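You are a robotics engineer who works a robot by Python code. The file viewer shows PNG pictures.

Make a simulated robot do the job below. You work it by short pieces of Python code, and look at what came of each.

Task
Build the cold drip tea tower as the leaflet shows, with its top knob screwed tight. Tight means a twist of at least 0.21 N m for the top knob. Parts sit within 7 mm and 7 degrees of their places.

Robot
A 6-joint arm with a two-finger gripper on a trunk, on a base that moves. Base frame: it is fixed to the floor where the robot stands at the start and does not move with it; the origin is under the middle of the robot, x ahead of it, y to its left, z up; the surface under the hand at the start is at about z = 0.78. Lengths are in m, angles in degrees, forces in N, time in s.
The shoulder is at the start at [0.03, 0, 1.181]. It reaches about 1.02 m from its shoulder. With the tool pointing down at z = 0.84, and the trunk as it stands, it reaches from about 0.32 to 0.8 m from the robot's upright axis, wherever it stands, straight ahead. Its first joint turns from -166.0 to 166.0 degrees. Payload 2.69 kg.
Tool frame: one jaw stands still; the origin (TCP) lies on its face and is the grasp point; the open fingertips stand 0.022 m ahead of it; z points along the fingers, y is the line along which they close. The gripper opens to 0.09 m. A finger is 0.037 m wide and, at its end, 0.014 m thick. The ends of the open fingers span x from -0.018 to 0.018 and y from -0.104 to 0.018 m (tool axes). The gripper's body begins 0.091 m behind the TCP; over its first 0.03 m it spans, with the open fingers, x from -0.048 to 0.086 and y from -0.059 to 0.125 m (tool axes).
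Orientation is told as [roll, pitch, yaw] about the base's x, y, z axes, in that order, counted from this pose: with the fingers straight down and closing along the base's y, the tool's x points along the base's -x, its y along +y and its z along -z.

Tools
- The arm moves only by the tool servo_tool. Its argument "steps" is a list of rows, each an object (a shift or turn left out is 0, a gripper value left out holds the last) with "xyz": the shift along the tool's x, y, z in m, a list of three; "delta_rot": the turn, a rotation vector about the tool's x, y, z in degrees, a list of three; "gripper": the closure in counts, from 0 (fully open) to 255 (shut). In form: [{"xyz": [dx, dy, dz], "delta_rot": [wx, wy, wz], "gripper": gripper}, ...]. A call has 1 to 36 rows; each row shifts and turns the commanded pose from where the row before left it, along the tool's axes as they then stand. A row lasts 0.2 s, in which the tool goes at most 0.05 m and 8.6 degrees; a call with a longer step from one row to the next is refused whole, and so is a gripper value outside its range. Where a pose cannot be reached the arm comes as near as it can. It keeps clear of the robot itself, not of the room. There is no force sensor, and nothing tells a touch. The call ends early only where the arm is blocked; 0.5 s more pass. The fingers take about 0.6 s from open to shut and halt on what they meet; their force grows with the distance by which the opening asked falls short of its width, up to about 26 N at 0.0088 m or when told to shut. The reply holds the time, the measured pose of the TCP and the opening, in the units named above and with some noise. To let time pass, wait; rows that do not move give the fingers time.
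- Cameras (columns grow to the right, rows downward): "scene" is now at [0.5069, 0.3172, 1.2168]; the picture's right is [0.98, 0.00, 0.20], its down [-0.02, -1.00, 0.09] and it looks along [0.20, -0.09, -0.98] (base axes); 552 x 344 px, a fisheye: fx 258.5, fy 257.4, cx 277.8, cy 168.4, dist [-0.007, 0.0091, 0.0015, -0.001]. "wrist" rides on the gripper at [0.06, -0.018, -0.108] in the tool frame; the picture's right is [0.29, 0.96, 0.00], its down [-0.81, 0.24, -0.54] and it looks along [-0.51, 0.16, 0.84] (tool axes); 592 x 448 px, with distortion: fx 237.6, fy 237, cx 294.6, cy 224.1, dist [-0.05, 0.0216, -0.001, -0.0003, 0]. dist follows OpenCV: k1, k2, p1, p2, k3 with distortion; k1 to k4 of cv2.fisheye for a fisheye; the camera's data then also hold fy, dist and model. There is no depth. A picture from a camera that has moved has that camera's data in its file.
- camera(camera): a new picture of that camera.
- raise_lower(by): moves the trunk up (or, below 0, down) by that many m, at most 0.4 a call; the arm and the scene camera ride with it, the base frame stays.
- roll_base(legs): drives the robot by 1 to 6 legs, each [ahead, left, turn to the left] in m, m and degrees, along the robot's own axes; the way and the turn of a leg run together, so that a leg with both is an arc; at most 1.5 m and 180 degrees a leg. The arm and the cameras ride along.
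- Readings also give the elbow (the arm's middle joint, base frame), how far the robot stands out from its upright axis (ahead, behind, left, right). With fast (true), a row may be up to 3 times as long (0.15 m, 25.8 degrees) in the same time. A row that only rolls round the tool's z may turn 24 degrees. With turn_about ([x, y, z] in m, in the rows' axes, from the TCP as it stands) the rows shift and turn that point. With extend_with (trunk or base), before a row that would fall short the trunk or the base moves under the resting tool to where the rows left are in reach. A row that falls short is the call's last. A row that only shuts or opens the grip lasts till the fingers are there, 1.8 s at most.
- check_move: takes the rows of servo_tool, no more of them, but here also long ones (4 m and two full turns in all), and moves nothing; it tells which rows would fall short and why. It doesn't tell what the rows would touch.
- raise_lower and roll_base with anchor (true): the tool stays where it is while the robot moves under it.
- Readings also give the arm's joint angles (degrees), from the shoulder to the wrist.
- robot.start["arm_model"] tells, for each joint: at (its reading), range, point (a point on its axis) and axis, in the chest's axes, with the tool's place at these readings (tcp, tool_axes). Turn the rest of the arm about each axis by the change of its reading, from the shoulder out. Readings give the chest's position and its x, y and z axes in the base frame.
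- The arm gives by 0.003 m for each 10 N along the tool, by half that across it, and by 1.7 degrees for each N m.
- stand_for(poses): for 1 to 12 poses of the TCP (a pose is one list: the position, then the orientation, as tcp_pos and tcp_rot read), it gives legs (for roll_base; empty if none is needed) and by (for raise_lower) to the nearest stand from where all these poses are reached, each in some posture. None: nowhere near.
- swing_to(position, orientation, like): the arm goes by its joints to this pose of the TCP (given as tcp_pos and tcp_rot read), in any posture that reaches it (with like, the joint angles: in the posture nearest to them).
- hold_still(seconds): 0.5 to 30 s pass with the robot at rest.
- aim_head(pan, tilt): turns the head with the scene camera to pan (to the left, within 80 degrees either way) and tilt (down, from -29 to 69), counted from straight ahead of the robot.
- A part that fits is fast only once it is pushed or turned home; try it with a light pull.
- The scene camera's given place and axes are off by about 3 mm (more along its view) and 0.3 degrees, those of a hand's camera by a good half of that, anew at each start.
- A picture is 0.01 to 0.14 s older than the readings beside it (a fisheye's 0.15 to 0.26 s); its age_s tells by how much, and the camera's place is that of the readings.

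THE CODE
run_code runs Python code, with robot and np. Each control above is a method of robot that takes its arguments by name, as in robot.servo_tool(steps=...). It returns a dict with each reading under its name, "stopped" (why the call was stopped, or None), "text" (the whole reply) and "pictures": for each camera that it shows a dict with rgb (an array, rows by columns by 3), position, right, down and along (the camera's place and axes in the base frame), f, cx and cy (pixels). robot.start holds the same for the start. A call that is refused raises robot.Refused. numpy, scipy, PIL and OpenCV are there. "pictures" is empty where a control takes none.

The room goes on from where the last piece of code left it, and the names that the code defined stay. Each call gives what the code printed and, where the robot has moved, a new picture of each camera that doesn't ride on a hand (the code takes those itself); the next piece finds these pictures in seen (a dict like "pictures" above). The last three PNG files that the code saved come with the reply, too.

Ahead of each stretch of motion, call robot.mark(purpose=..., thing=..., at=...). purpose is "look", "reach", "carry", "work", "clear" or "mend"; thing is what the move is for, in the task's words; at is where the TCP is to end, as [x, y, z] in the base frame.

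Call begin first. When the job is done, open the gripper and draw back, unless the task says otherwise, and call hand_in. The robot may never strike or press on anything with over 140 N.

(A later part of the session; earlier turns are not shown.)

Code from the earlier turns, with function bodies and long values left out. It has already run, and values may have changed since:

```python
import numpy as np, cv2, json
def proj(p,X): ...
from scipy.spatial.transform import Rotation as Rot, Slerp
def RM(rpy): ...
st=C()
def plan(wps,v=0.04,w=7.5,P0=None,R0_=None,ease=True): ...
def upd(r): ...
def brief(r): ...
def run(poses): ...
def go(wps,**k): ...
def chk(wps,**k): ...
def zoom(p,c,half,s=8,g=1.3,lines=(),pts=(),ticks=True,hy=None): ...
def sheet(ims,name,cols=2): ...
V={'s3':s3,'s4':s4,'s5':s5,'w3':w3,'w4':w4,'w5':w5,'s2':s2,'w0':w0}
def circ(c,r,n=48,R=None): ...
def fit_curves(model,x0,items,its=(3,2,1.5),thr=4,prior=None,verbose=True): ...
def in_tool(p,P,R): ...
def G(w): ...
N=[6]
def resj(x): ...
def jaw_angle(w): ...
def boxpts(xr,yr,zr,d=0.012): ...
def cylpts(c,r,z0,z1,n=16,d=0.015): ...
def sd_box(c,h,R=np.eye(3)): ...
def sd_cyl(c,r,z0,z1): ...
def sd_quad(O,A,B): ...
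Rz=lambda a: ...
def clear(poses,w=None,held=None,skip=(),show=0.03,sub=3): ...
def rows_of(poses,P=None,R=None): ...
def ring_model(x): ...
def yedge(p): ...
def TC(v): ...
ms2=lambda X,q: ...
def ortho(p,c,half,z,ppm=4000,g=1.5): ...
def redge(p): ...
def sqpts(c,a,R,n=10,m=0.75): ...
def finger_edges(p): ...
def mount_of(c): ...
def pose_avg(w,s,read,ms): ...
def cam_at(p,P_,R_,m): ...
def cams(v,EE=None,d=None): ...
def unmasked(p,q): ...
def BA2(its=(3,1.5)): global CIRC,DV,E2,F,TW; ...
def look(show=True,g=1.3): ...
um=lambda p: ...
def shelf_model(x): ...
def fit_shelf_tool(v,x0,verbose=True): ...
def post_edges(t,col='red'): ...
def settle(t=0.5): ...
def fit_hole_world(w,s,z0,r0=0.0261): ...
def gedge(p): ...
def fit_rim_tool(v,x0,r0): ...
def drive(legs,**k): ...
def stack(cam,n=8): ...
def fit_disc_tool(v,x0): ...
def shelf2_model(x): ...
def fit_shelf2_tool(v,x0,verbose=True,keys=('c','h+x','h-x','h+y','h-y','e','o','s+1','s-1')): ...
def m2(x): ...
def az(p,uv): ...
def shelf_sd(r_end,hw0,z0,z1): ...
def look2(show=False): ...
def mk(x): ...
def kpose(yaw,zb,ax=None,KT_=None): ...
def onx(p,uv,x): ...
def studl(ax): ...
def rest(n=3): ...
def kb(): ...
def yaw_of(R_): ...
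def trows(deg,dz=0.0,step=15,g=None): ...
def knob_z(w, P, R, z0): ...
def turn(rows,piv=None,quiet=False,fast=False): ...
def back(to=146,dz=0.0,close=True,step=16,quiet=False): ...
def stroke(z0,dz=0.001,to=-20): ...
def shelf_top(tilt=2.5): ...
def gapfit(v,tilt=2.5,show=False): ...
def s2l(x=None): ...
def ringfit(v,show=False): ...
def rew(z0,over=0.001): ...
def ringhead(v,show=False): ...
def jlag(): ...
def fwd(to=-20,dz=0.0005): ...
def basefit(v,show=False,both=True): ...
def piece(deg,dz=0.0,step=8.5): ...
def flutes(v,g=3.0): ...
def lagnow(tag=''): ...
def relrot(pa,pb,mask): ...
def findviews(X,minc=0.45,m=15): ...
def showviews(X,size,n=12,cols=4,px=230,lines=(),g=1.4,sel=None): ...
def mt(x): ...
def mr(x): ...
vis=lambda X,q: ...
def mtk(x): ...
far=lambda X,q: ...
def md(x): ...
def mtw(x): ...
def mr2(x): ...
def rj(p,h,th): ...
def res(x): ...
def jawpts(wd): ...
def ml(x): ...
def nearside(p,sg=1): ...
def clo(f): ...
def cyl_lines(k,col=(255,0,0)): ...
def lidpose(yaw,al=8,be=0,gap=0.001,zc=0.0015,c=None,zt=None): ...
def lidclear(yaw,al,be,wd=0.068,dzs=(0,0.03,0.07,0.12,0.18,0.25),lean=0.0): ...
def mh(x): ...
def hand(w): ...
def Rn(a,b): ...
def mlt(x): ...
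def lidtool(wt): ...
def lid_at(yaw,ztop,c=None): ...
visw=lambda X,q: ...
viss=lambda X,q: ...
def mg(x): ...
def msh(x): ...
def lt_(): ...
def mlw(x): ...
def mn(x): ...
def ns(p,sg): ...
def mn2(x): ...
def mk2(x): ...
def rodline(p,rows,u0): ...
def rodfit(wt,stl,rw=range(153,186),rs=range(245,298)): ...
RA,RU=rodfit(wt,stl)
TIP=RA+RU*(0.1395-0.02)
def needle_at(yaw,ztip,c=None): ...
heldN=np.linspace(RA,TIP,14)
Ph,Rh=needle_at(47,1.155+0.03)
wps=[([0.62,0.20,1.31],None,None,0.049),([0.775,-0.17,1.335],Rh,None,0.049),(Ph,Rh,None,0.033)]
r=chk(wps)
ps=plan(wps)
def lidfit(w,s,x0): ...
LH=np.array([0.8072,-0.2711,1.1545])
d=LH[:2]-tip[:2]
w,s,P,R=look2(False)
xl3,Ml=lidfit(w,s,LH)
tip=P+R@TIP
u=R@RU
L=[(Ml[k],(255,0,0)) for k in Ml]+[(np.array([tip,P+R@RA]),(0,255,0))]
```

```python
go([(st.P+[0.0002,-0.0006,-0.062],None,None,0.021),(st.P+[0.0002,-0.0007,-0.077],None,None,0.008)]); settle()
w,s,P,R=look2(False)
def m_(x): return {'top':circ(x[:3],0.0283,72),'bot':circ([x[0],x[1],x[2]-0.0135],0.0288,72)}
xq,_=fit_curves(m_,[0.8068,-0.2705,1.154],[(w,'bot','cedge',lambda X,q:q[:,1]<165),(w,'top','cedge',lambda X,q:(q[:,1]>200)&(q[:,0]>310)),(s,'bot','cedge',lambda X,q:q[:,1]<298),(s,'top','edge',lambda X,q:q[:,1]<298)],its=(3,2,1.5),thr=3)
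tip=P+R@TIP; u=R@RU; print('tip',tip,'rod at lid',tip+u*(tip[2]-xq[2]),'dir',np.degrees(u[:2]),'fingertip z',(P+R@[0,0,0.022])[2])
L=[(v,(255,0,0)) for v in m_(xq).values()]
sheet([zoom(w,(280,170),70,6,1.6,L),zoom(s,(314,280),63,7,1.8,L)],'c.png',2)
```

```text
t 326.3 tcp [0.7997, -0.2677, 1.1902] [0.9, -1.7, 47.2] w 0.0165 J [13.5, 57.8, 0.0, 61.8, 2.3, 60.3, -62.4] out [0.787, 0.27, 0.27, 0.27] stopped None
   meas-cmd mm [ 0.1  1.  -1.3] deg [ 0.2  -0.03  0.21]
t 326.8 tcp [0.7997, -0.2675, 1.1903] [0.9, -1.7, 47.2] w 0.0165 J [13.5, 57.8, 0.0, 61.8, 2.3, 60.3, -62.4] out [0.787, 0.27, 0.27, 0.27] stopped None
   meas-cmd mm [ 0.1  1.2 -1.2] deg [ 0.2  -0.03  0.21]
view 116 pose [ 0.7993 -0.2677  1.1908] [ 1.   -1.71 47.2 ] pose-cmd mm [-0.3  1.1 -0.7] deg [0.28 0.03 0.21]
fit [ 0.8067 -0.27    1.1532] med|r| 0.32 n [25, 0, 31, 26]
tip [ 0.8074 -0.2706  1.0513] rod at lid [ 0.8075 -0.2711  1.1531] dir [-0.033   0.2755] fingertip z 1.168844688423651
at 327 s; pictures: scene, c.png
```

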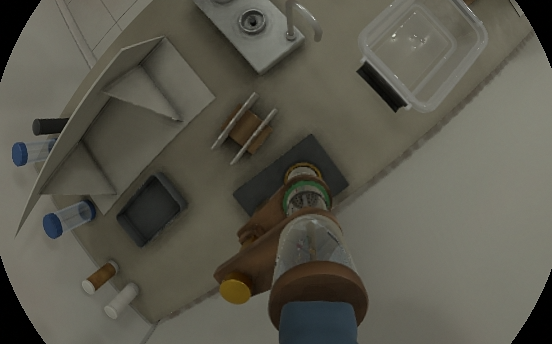

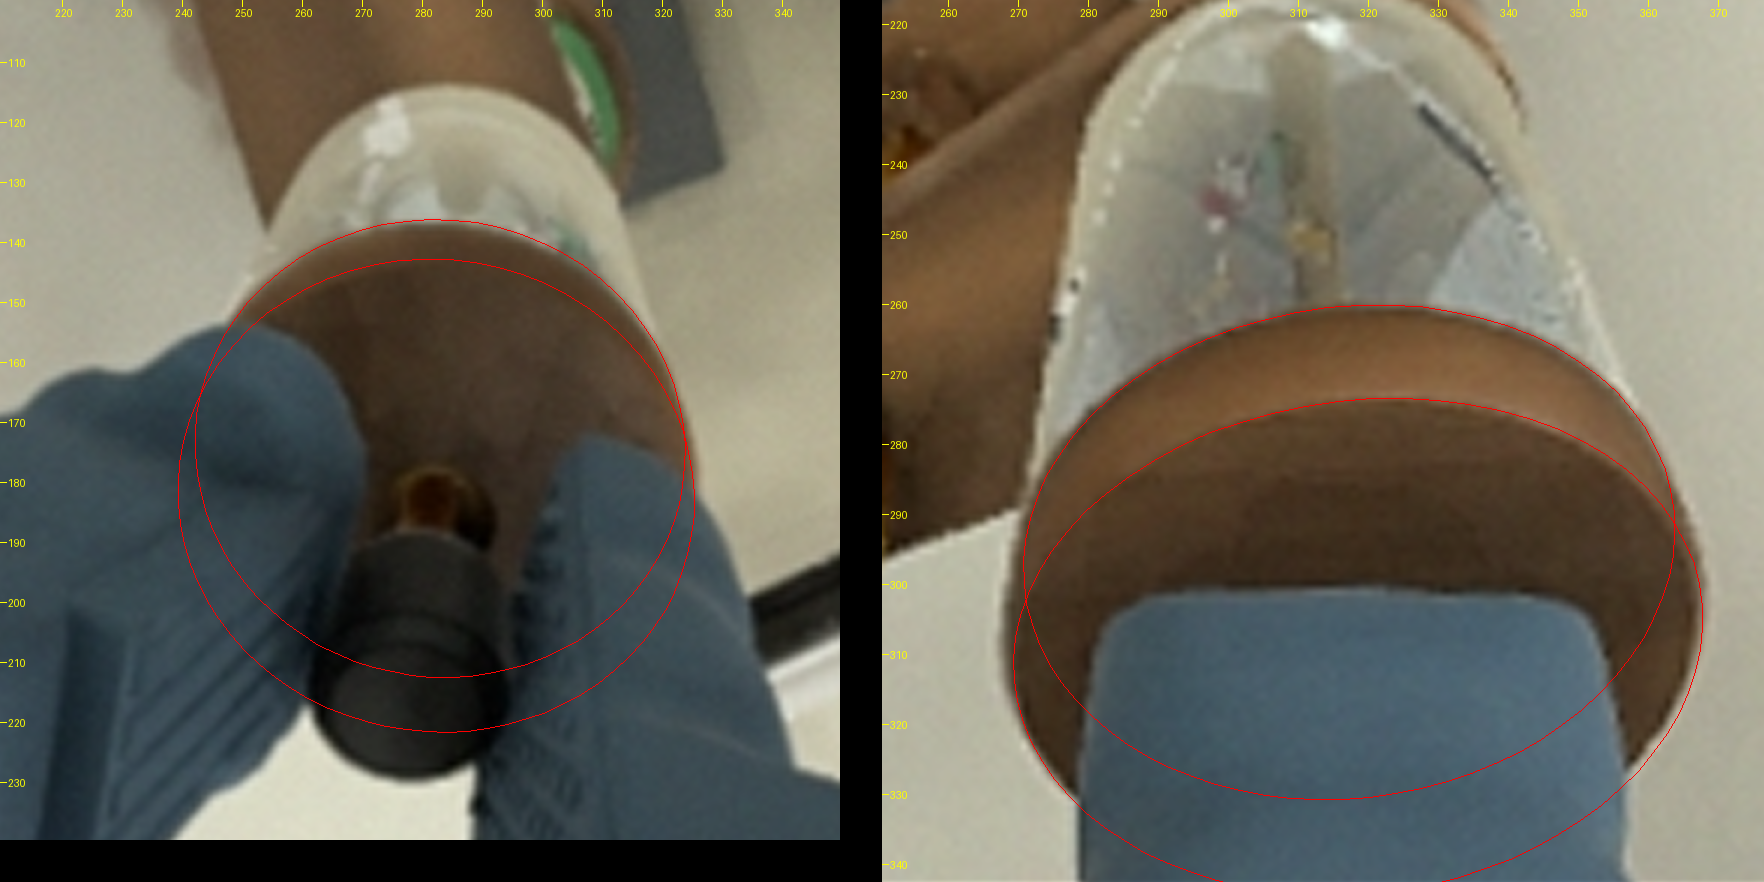

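```python
def tp(): return st.mP+st.mR@TIP
go([(st.P+[-0.0007,0.0006,-0.006],None,None,0.003)]); print('tip',tp())
for dz in(0.0035,0.003):
    if st.mP[2]-st.P[2]>0.0012: break
    go([(st.P+[0,0,-dz],None,None,0.004)]); print('tip',tp())
settle(); w,s,P,R=look2(False); wa,sa=w,s
print('tip',P+R@TIP,'fingertip z',(P+R@[0,0,0.022])[2])
sheet([zoom(w,(280,170),70,6,1.8),zoom(s,(314,270),63,7,1.8)],'c.png',2)
```

```text
t 327.8 tcp [0.797, -0.2678, 1.1864] [0.9, -1.7, 47.2] w 0.0165 J [13.4, 58.0, 0.0, 62.4, 2.3, 59.5, -62.4] out [0.786, 0.27, 0.27, 0.27] stopped None
   meas-cmd mm [-1.9  0.3  0.9] deg [ 0.2  -0.03  0.21]
tip [ 0.8053 -0.2709  1.0468]
t 328.2 tcp [0.7991, -0.2669, 1.1828] [0.9, -1.7, 47.2] w 0.0165 J [13.5, 58.4, 0.0, 62.0, 2.3, 59.5, -62.4] out [0.787, 0.27, 0.27, 0.27] stopped None
   meas-cmd mm [0.2 1.2 0.8] deg [ 0.2  -0.03  0.21]
tip [ 0.8074 -0.27    1.0432]
t 328.8 tcp [0.799, -0.2677, 1.1794] [0.9, -1.7, 47.2] w 0.0165 J [13.5, 58.6, 0.0, 62.1, 2.3, 59.1, -62.4] out [0.787, 0.27, 0.27, 0.27] stopped None
   meas-cmd mm [0.1 0.4 0.4] deg [ 0.2  -0.03  0.21]
tip [ 0.8073 -0.2708  1.0398]
t 329.3 tcp [0.7988, -0.2677, 1.1798] [0.9, -1.7, 47.2] w 0.0165 J [13.5, 58.6, 0.0, 62.1, 2.3, 59.1, -62.4] out [0.787, 0.27, 0.27, 0.27] stopped None
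   meas-cmd mm [-0.1  0.4  0.8] deg [ 0.2  -0.03  0.21]
view 117 pose [ 0.7988 -0.2673  1.1793] [ 0.95 -1.7  47.18] pose-cmd mm [-0.2  0.8  0.2] deg [0.23 0.01 0.19]
tip [ 0.8069 -0.2703  1.0397] fingertip z 1.1572897397554998
at 329 s; pictures: scene, c.png
```

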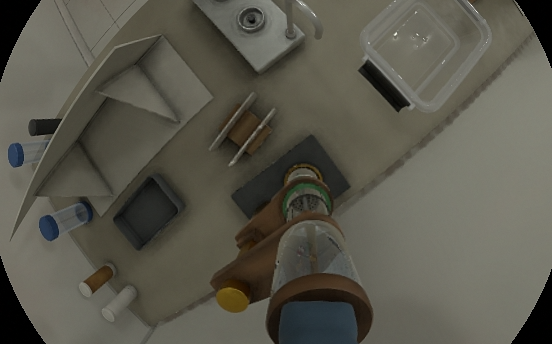

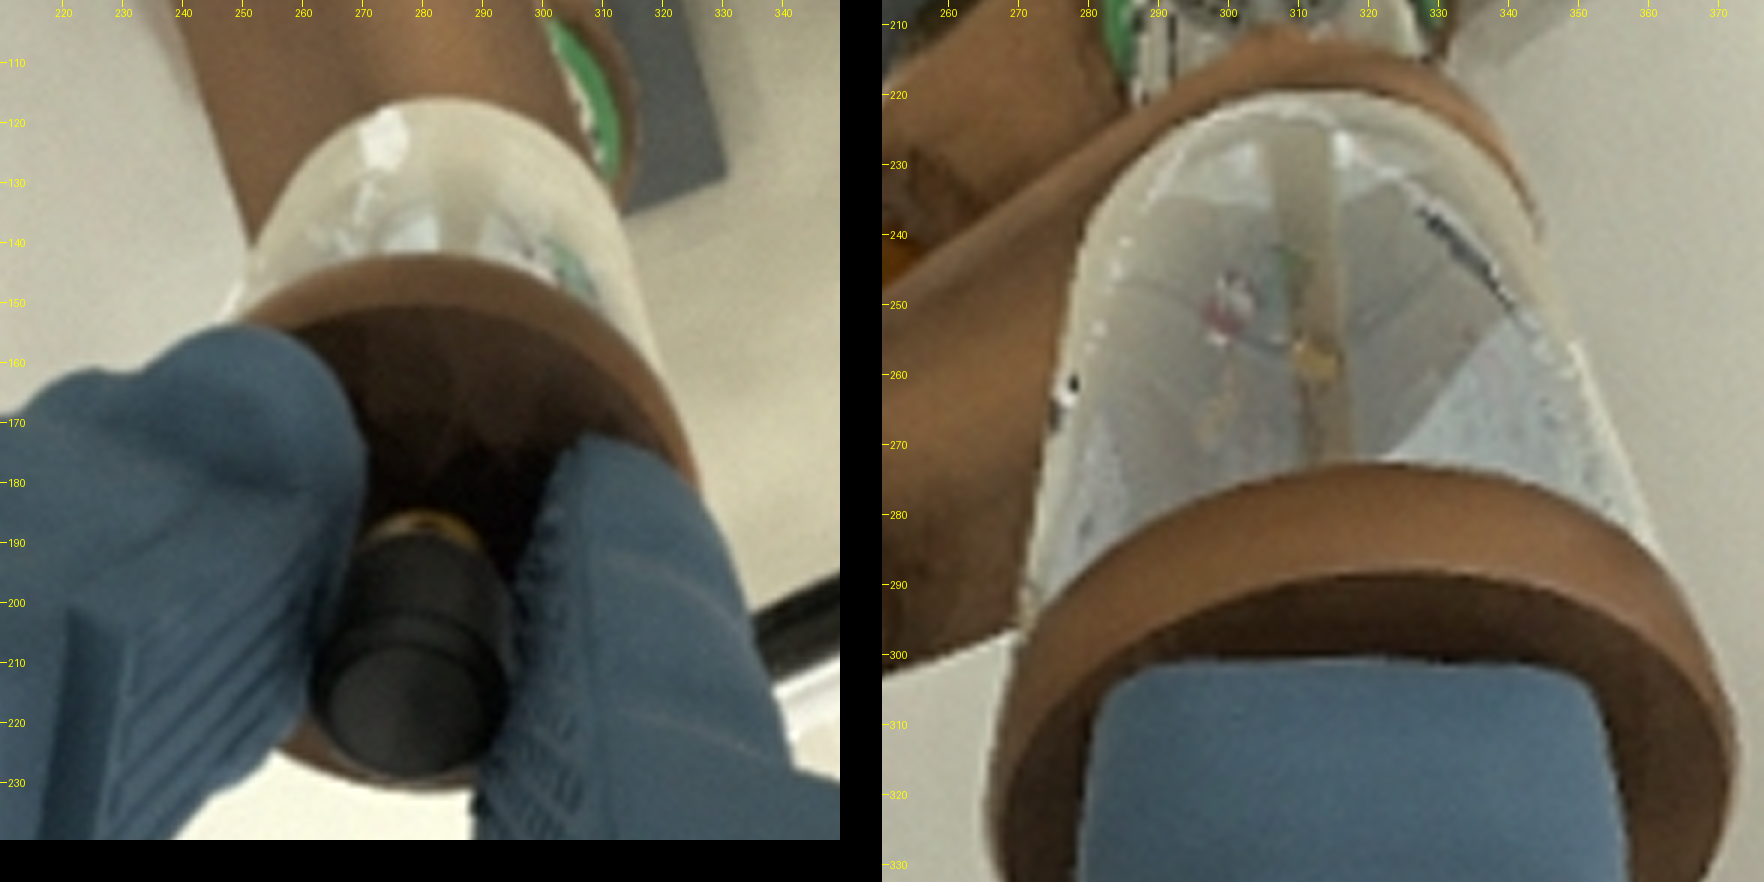

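```python
go([(st.P+[0,0,-0.0016],None,None,0.002)])
robot.mark(purpose='clear',thing='needle',at=[0.775,-0.245,1.24])
go([(None,None,G(0.034))])
ey=st.R[:,1]
go([(st.P+ey*0.003+[0,0,0.005],None,None,0.006),(st.P+ey*0.005+[0,0,0.03],None,None,0.026),(st.P+ey*0.004+[-0.004,0,0.066],None,None,0.037)]); settle()
w,s,P,R=look2(True)
```

```text
t 329.7 tcp [0.7987, -0.266, 1.1776] [0.9, -1.7, 47.2] w 0.0165 J [13.4, 58.6, 0.0, 62.4, 2.3, 58.8, -62.4] out [0.786, 0.27, 0.27, 0.27] stopped None
   meas-cmd mm [-0.2  2.1  0.2] deg [ 0.2  -0.03  0.21]
t 330.2 tcp [0.7987, -0.2657, 1.1775] [1.2, -1.6, 47.1] w 0.0333 J [13.4, 58.7, 0.0, 62.3, 2.3, 59.0, -62.4] out [0.786, 0.27, 0.27, 0.27] stopped None
   meas-cmd mm [-0.2  2.4  0.1] deg [0.33 0.26 0.12]
t 331.3 tcp [0.7927, -0.2645, 1.243] [1.0, -1.7, 47.2] w 0.0337 J [13.3, 53.1, 0.0, 62.7, 2.2, 64.1, -62.1] out [0.78, 0.27, 0.27, 0.27] stopped None
   meas-cmd mm [ 0.7  0.9 -0.5] deg [0.27 0.04 0.22]
t 331.8 tcp [0.7922, -0.2643, 1.2428] [1.1, -1.7, 47.2] w 0.0337 J [13.4, 53.0, 0.0, 62.9, 2.2, 64.0, -62.1] out [0.78, 0.27, 0.27, 0.27] stopped None
   meas-cmd mm [ 0.2  1.1 -0.7] deg [0.34 0.11 0.22]
view 118 pose [ 0.7919 -0.2639  1.2434] [ 1.09 -1.69 47.18] pose-cmd mm [-0.2  1.5 -0.1] deg [0.32 0.11 0.2 ]
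at 332 s; pictures: scene, a.png, b.png
```

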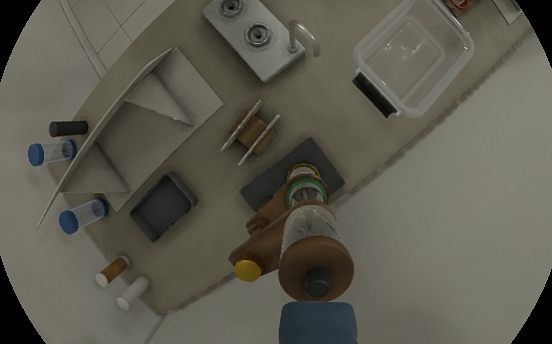

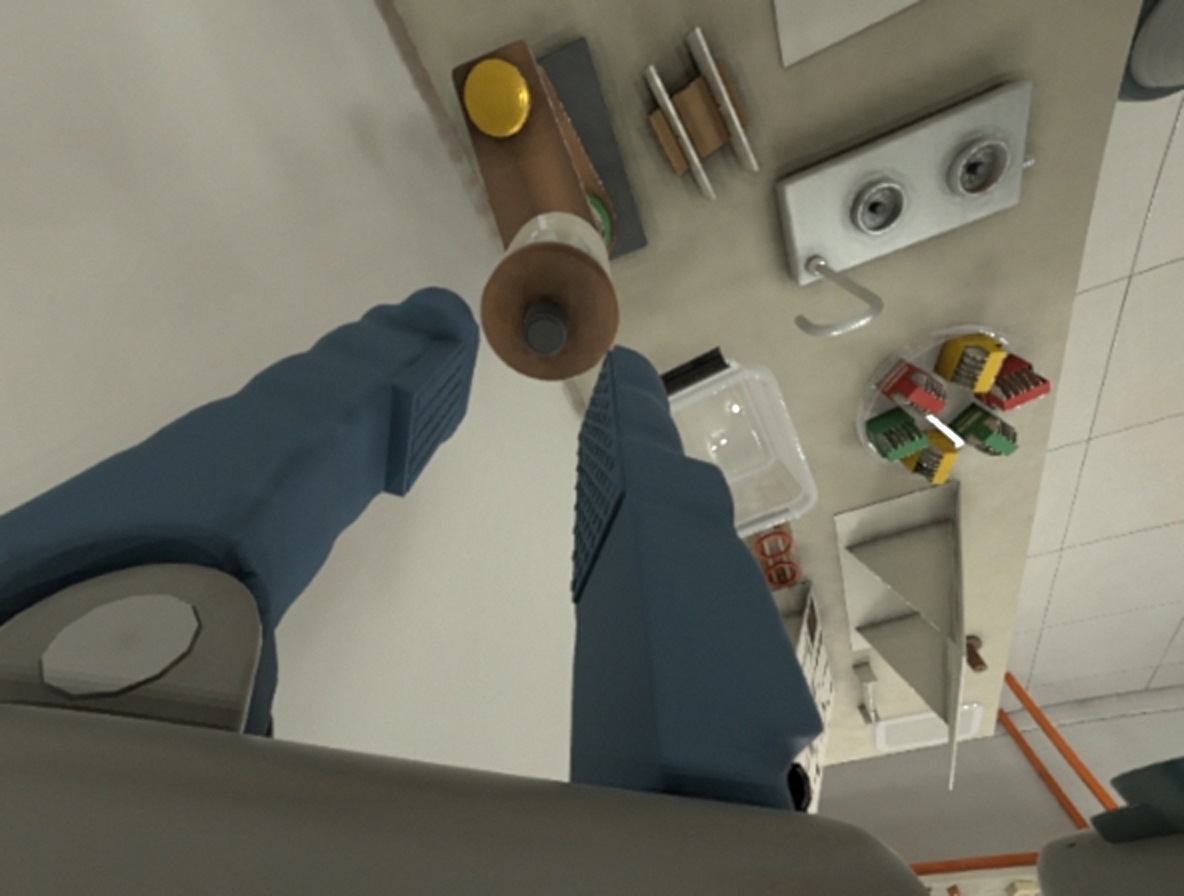

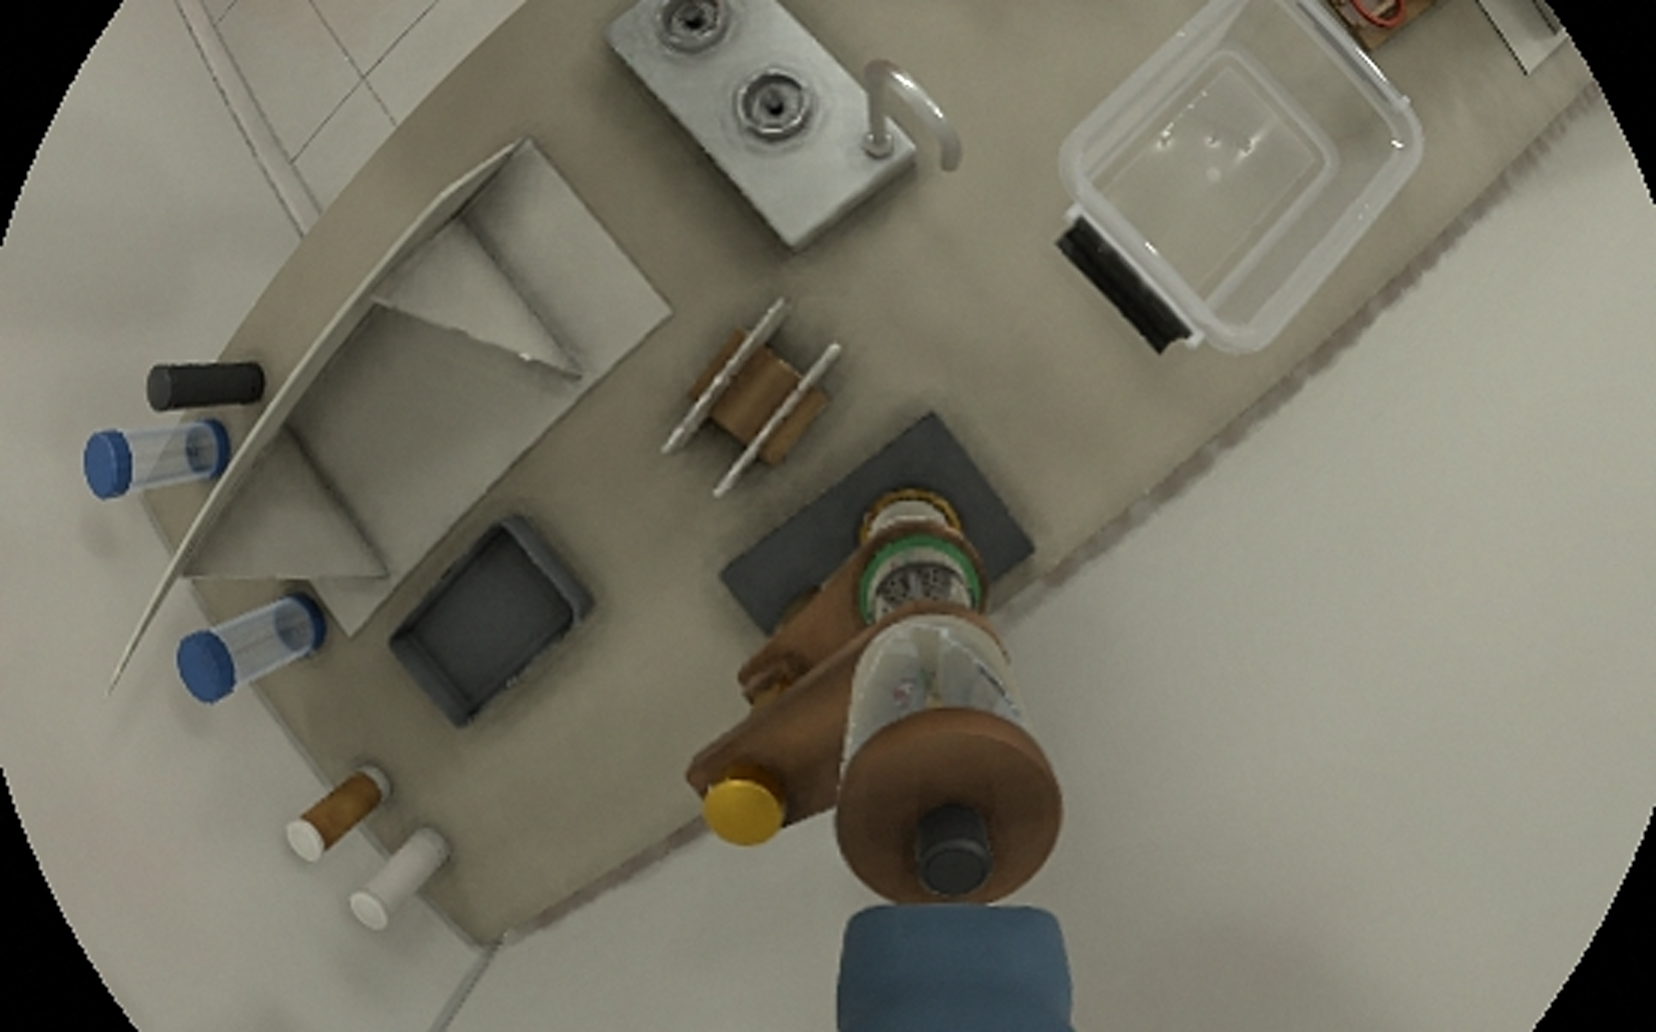

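```python
def mf(x): return {'top':circ(x[:3],0.0283,72),'bot':circ([x[0],x[1],x[2]-0.0135],0.0288,72),'kf':circ(x[3:6],0.0068,32),'kb':circ([x[3],x[4],x[6]],0.0087,32),'kt':circ([x[3],x[4],x[5]-0.002],0.0087,32)}
it=[]
for p in(w,s): it+=[(p,'top','cedge',nearside(p,-1)),(p,'bot','cedge',nearside(p,1)),(p,'kf','edge'),(p,'kb','cedge',ns(p,1)),(p,'kt','cedge',ns(p,-1))]
xF,_=fit_curves(mf,[0.8068,-0.2703,1.154,0.8068,-0.2703,1.173,1.155],it,its=(3,2,1.5),thr=2.5)
xg,_=fit_curves(mg,[0.801,-0.27,0.0317],[(s,'r','yellow',lambda X,q:q[:,1]<174)],its=(3,2,1.5),prior=lambda x:np.array([(x[2]-0.0317)*1e4]))
basefit(N[0])
L=[(v,(255,0,0)) for v in mf(xF).values()]
sheet([zoom(w,(275,155),42,10,1.8,L),zoom(s,(317,270),42,10,2.0,L),zoom(w,(275,155),42,10,1.8),zoom(s,(317,270),42,10,2.0)],'c.png',2)
```

```text
fit [ 0.8066 -0.2698  1.1531  0.8072 -0.27    1.1711  1.1529] med|r| 0.32 n [29, 30, 22, 11, 12, 20, 30, 29, 12, 12]
fit [ 0.8015 -0.269   0.0317] med|r| 0.02 n [23]
 base 118 d [-2.9 -0.8] yaw -1.25 n 93
at 332 s; pictures: c.png
```

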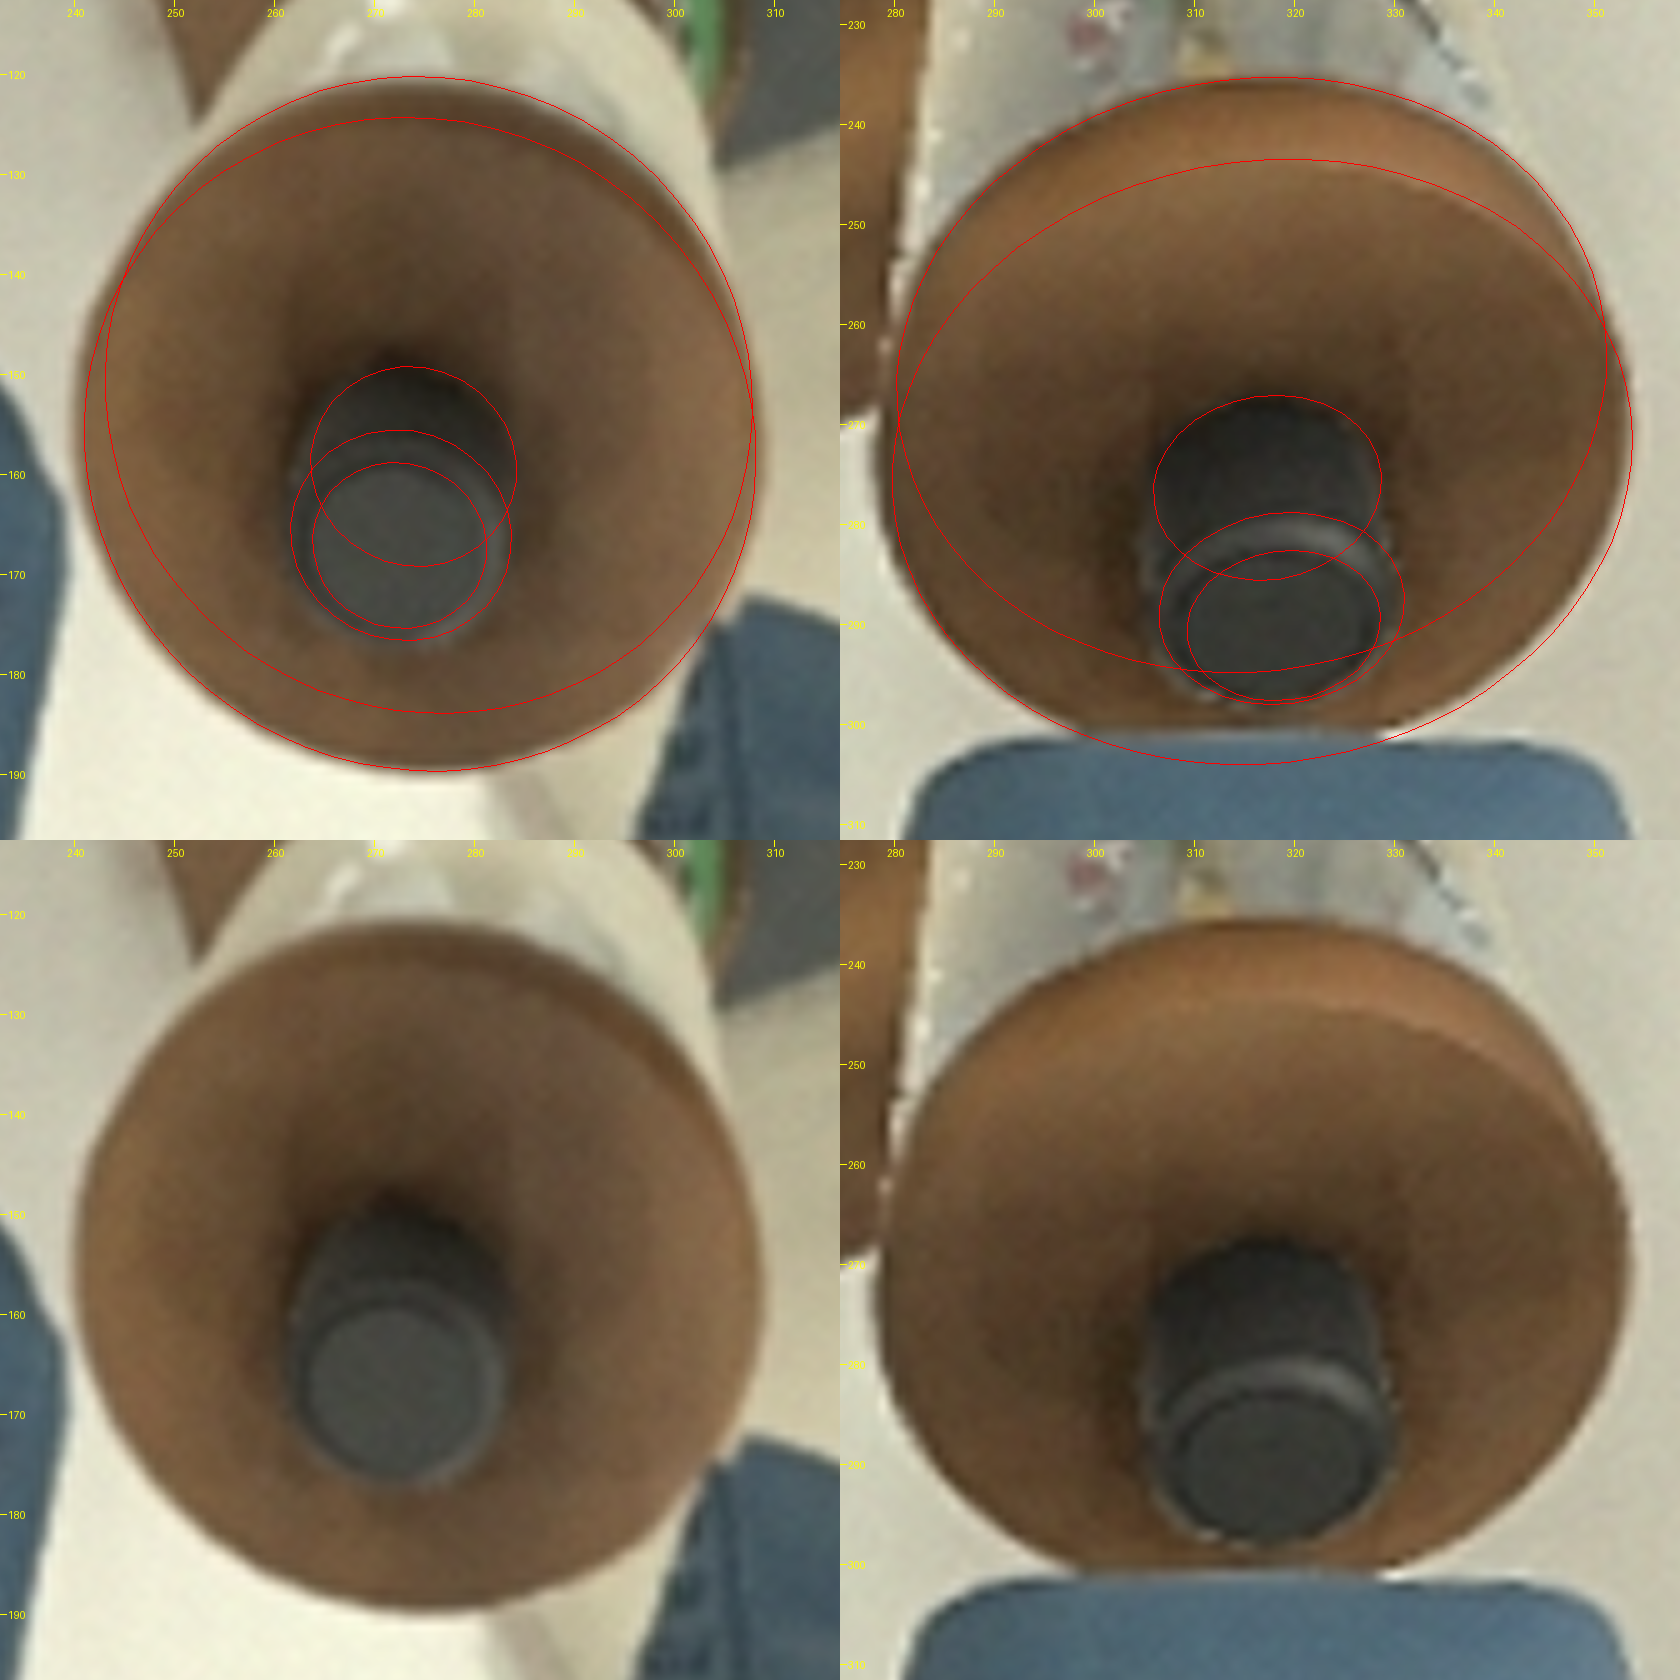

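```python
wps=[([0.62,-0.18,1.27],RM([0,0,47]),0)]
r=chk(wps)
robot.mark(purpose='clear',thing='tea tower',at=[0.62,-0.18,1.27])
go(wps)
out=look2(True)
```

```text
every row is in reach
t 333.8 tcp [0.6198, -0.1777, 1.272] [-0.1, -0.2, 47.1] w 0.0896 J [7.9, 27.1, 0.0, 106.9, 0.3, 45.7, -55.8] out [0.638, 0.27, 0.27, 0.27] stopped None
   meas-cmd mm [-0.2  2.3  2. ] deg [ 0.08 -0.21  0.1 ]
view 119 pose [ 0.6194 -0.178   1.2718] [-0.04 -0.19 47.05] pose-cmd mm [-0.6  2.   1.8] deg [ 0.11 -0.16  0.05]
at 334 s; pictures: scene, a.png, b.png
```

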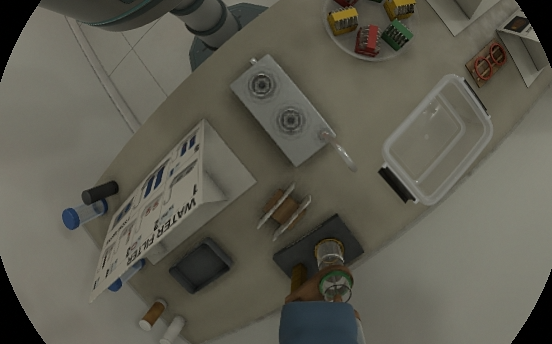

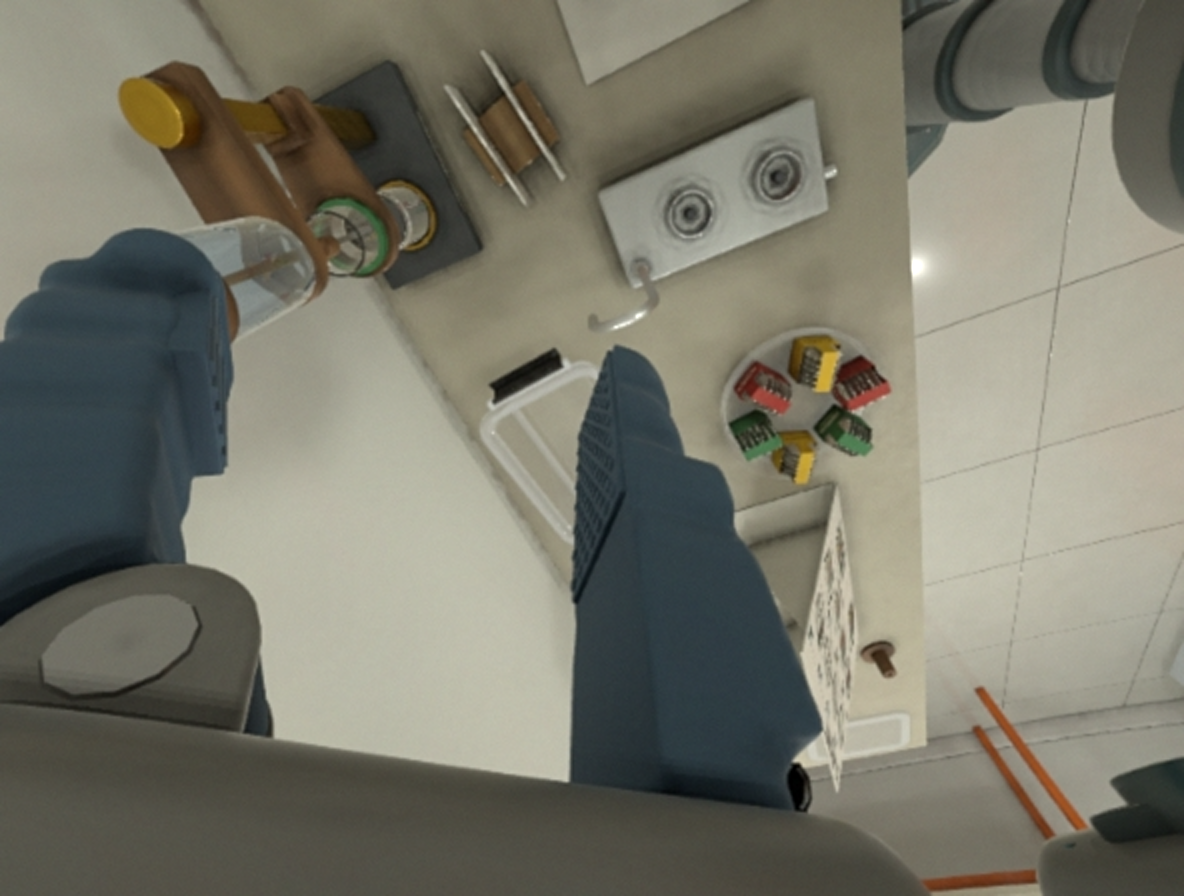

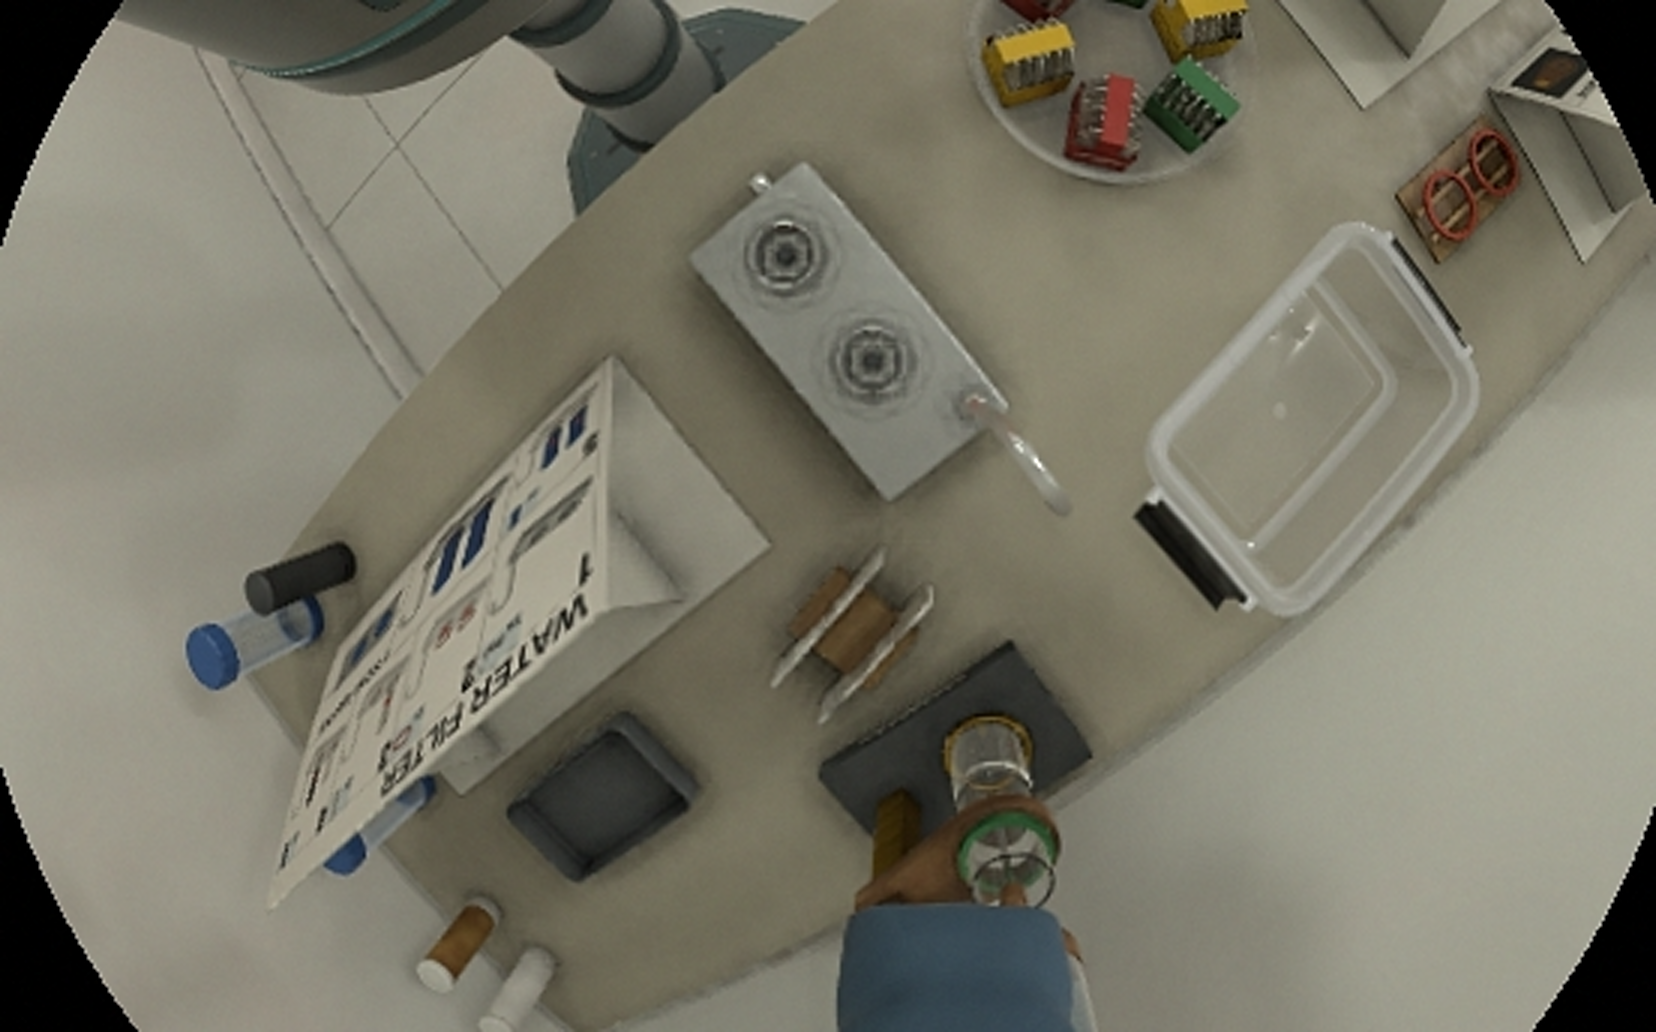

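```python
from PIL import Image
import os, glob
print(sorted(glob.glob('*.png'))[:80])
ks=[k for k in V.keys()]
print(ks[:40])
ims=[]
for k in ks[:12]:
    im=Image.fromarray(V[k]['rgb']).resize((592,400))
    ims.append(im)
W=Image.new('RGB',(592*3,400*4))
for i,im in enumerate(ims): W.paste(im,((i%3)*592,(i//3)*400))
W.save('a.png')
```

```text
['a.png', 'b.png', 'c.png', 's0.png', 's1.png', 's2.png', 'w0.png']
['s3', 's4', 's5', 'w3', 'w4', 'w5', 's2', 'w0', 'w6', 's6', 'w7', 's7', 'w8', 's8', 'w9', 's9', 'w10', 's10', 'w11', 's11', 'w12', 's12', 'w13', 's13', 'w14', 's14', 'w15', 's15', 'w16', 's16', 'w17', 's17', 'w18', 's18', 'w19', 's19', 'w20', 's20', 'w21', 's21']
at 334 s; pictures: a.png
```

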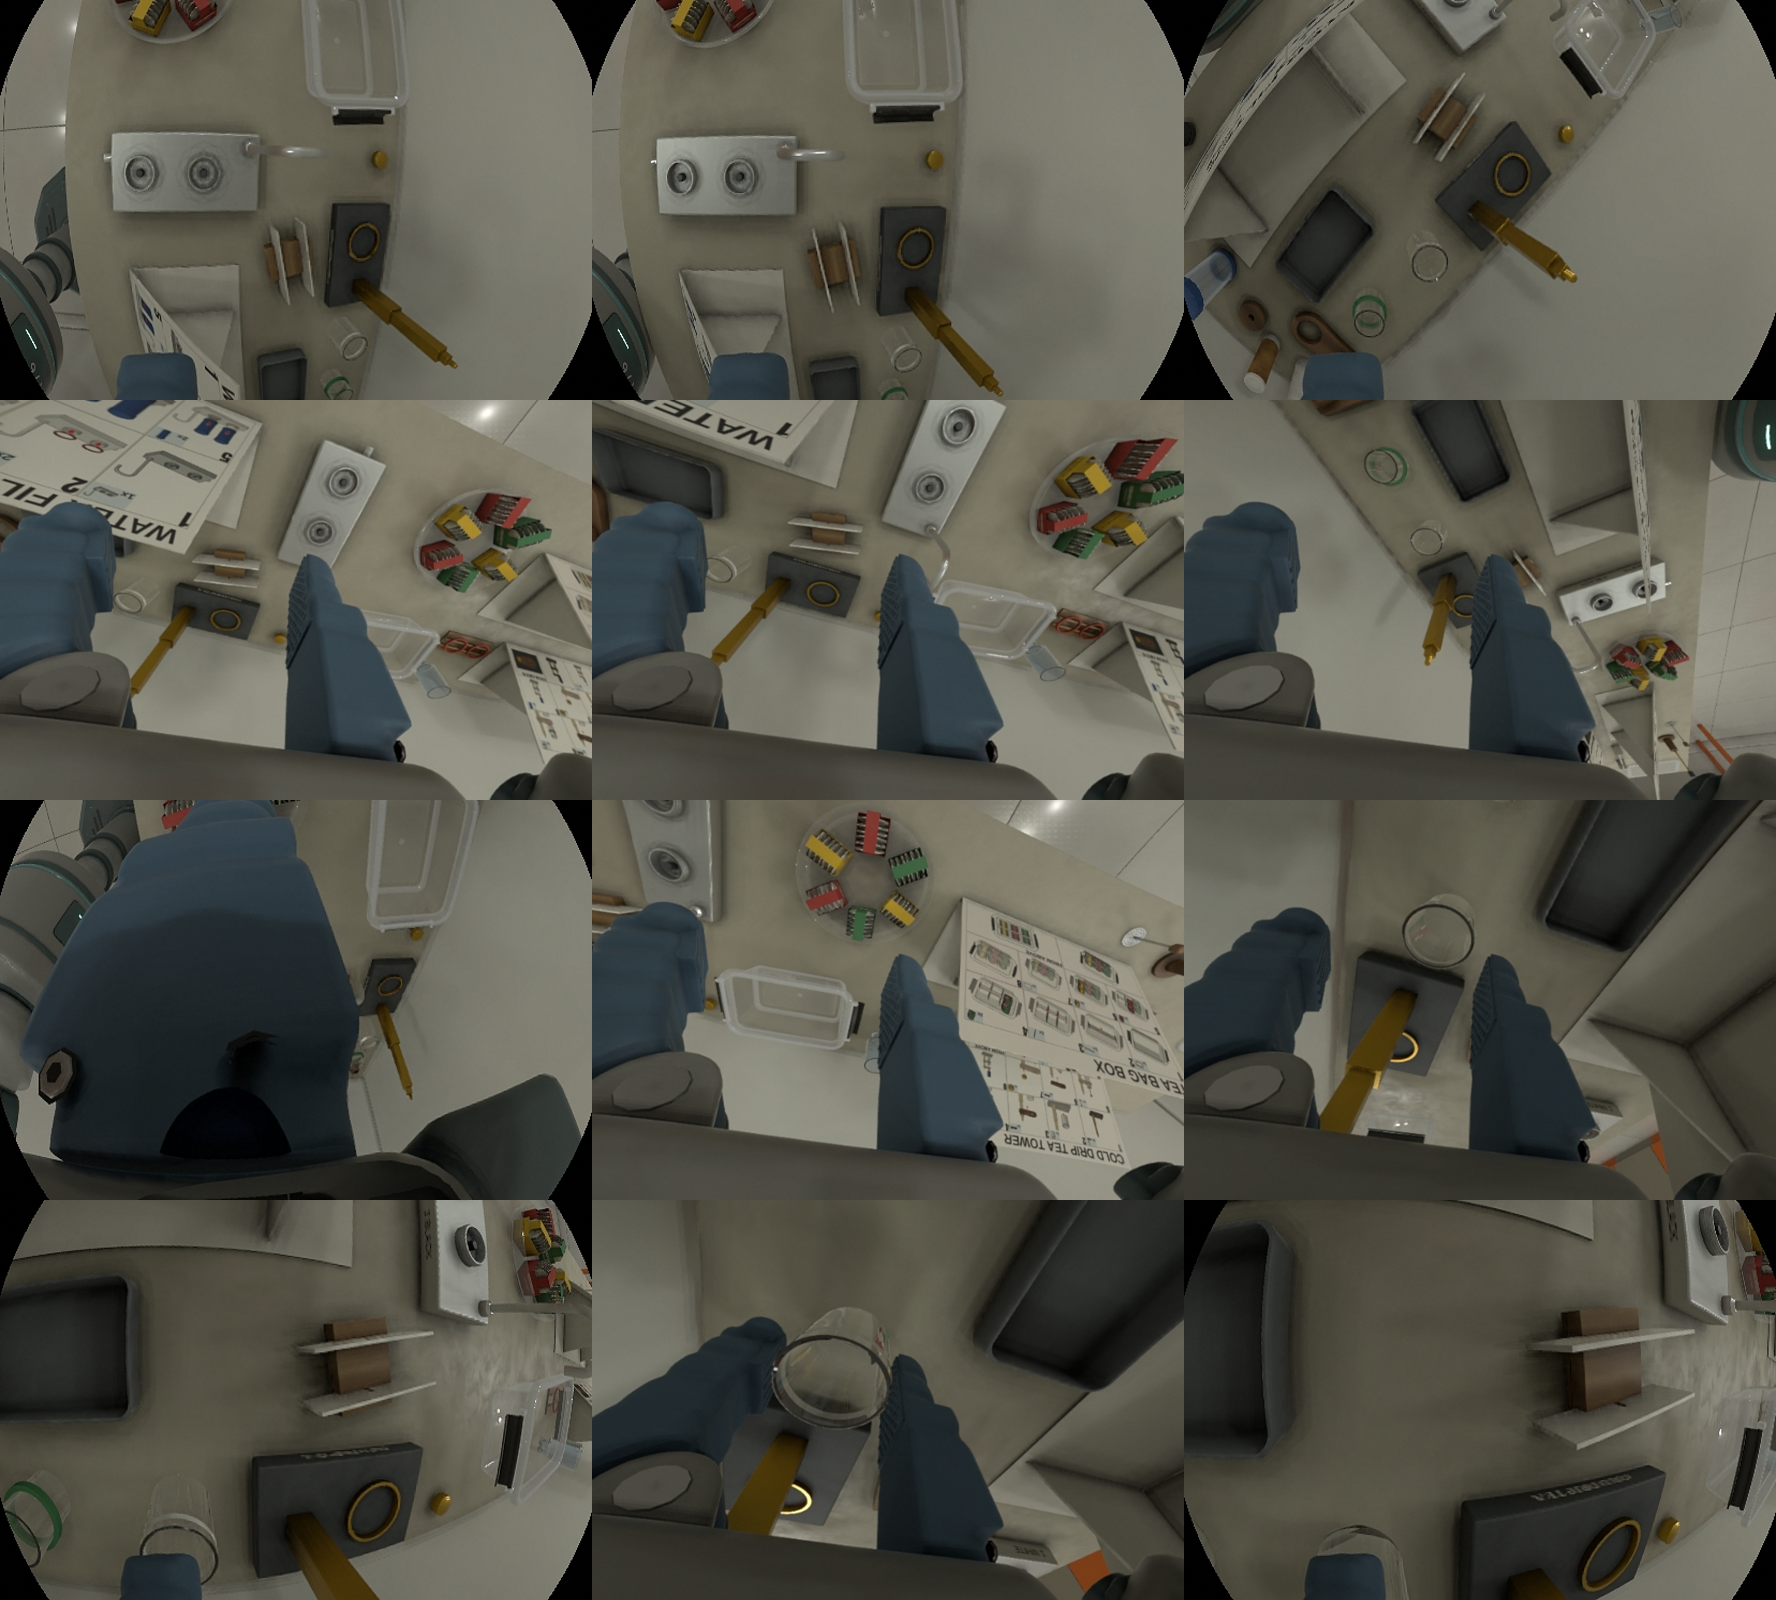

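Request:
hand_in()

```text
Handed in.
```

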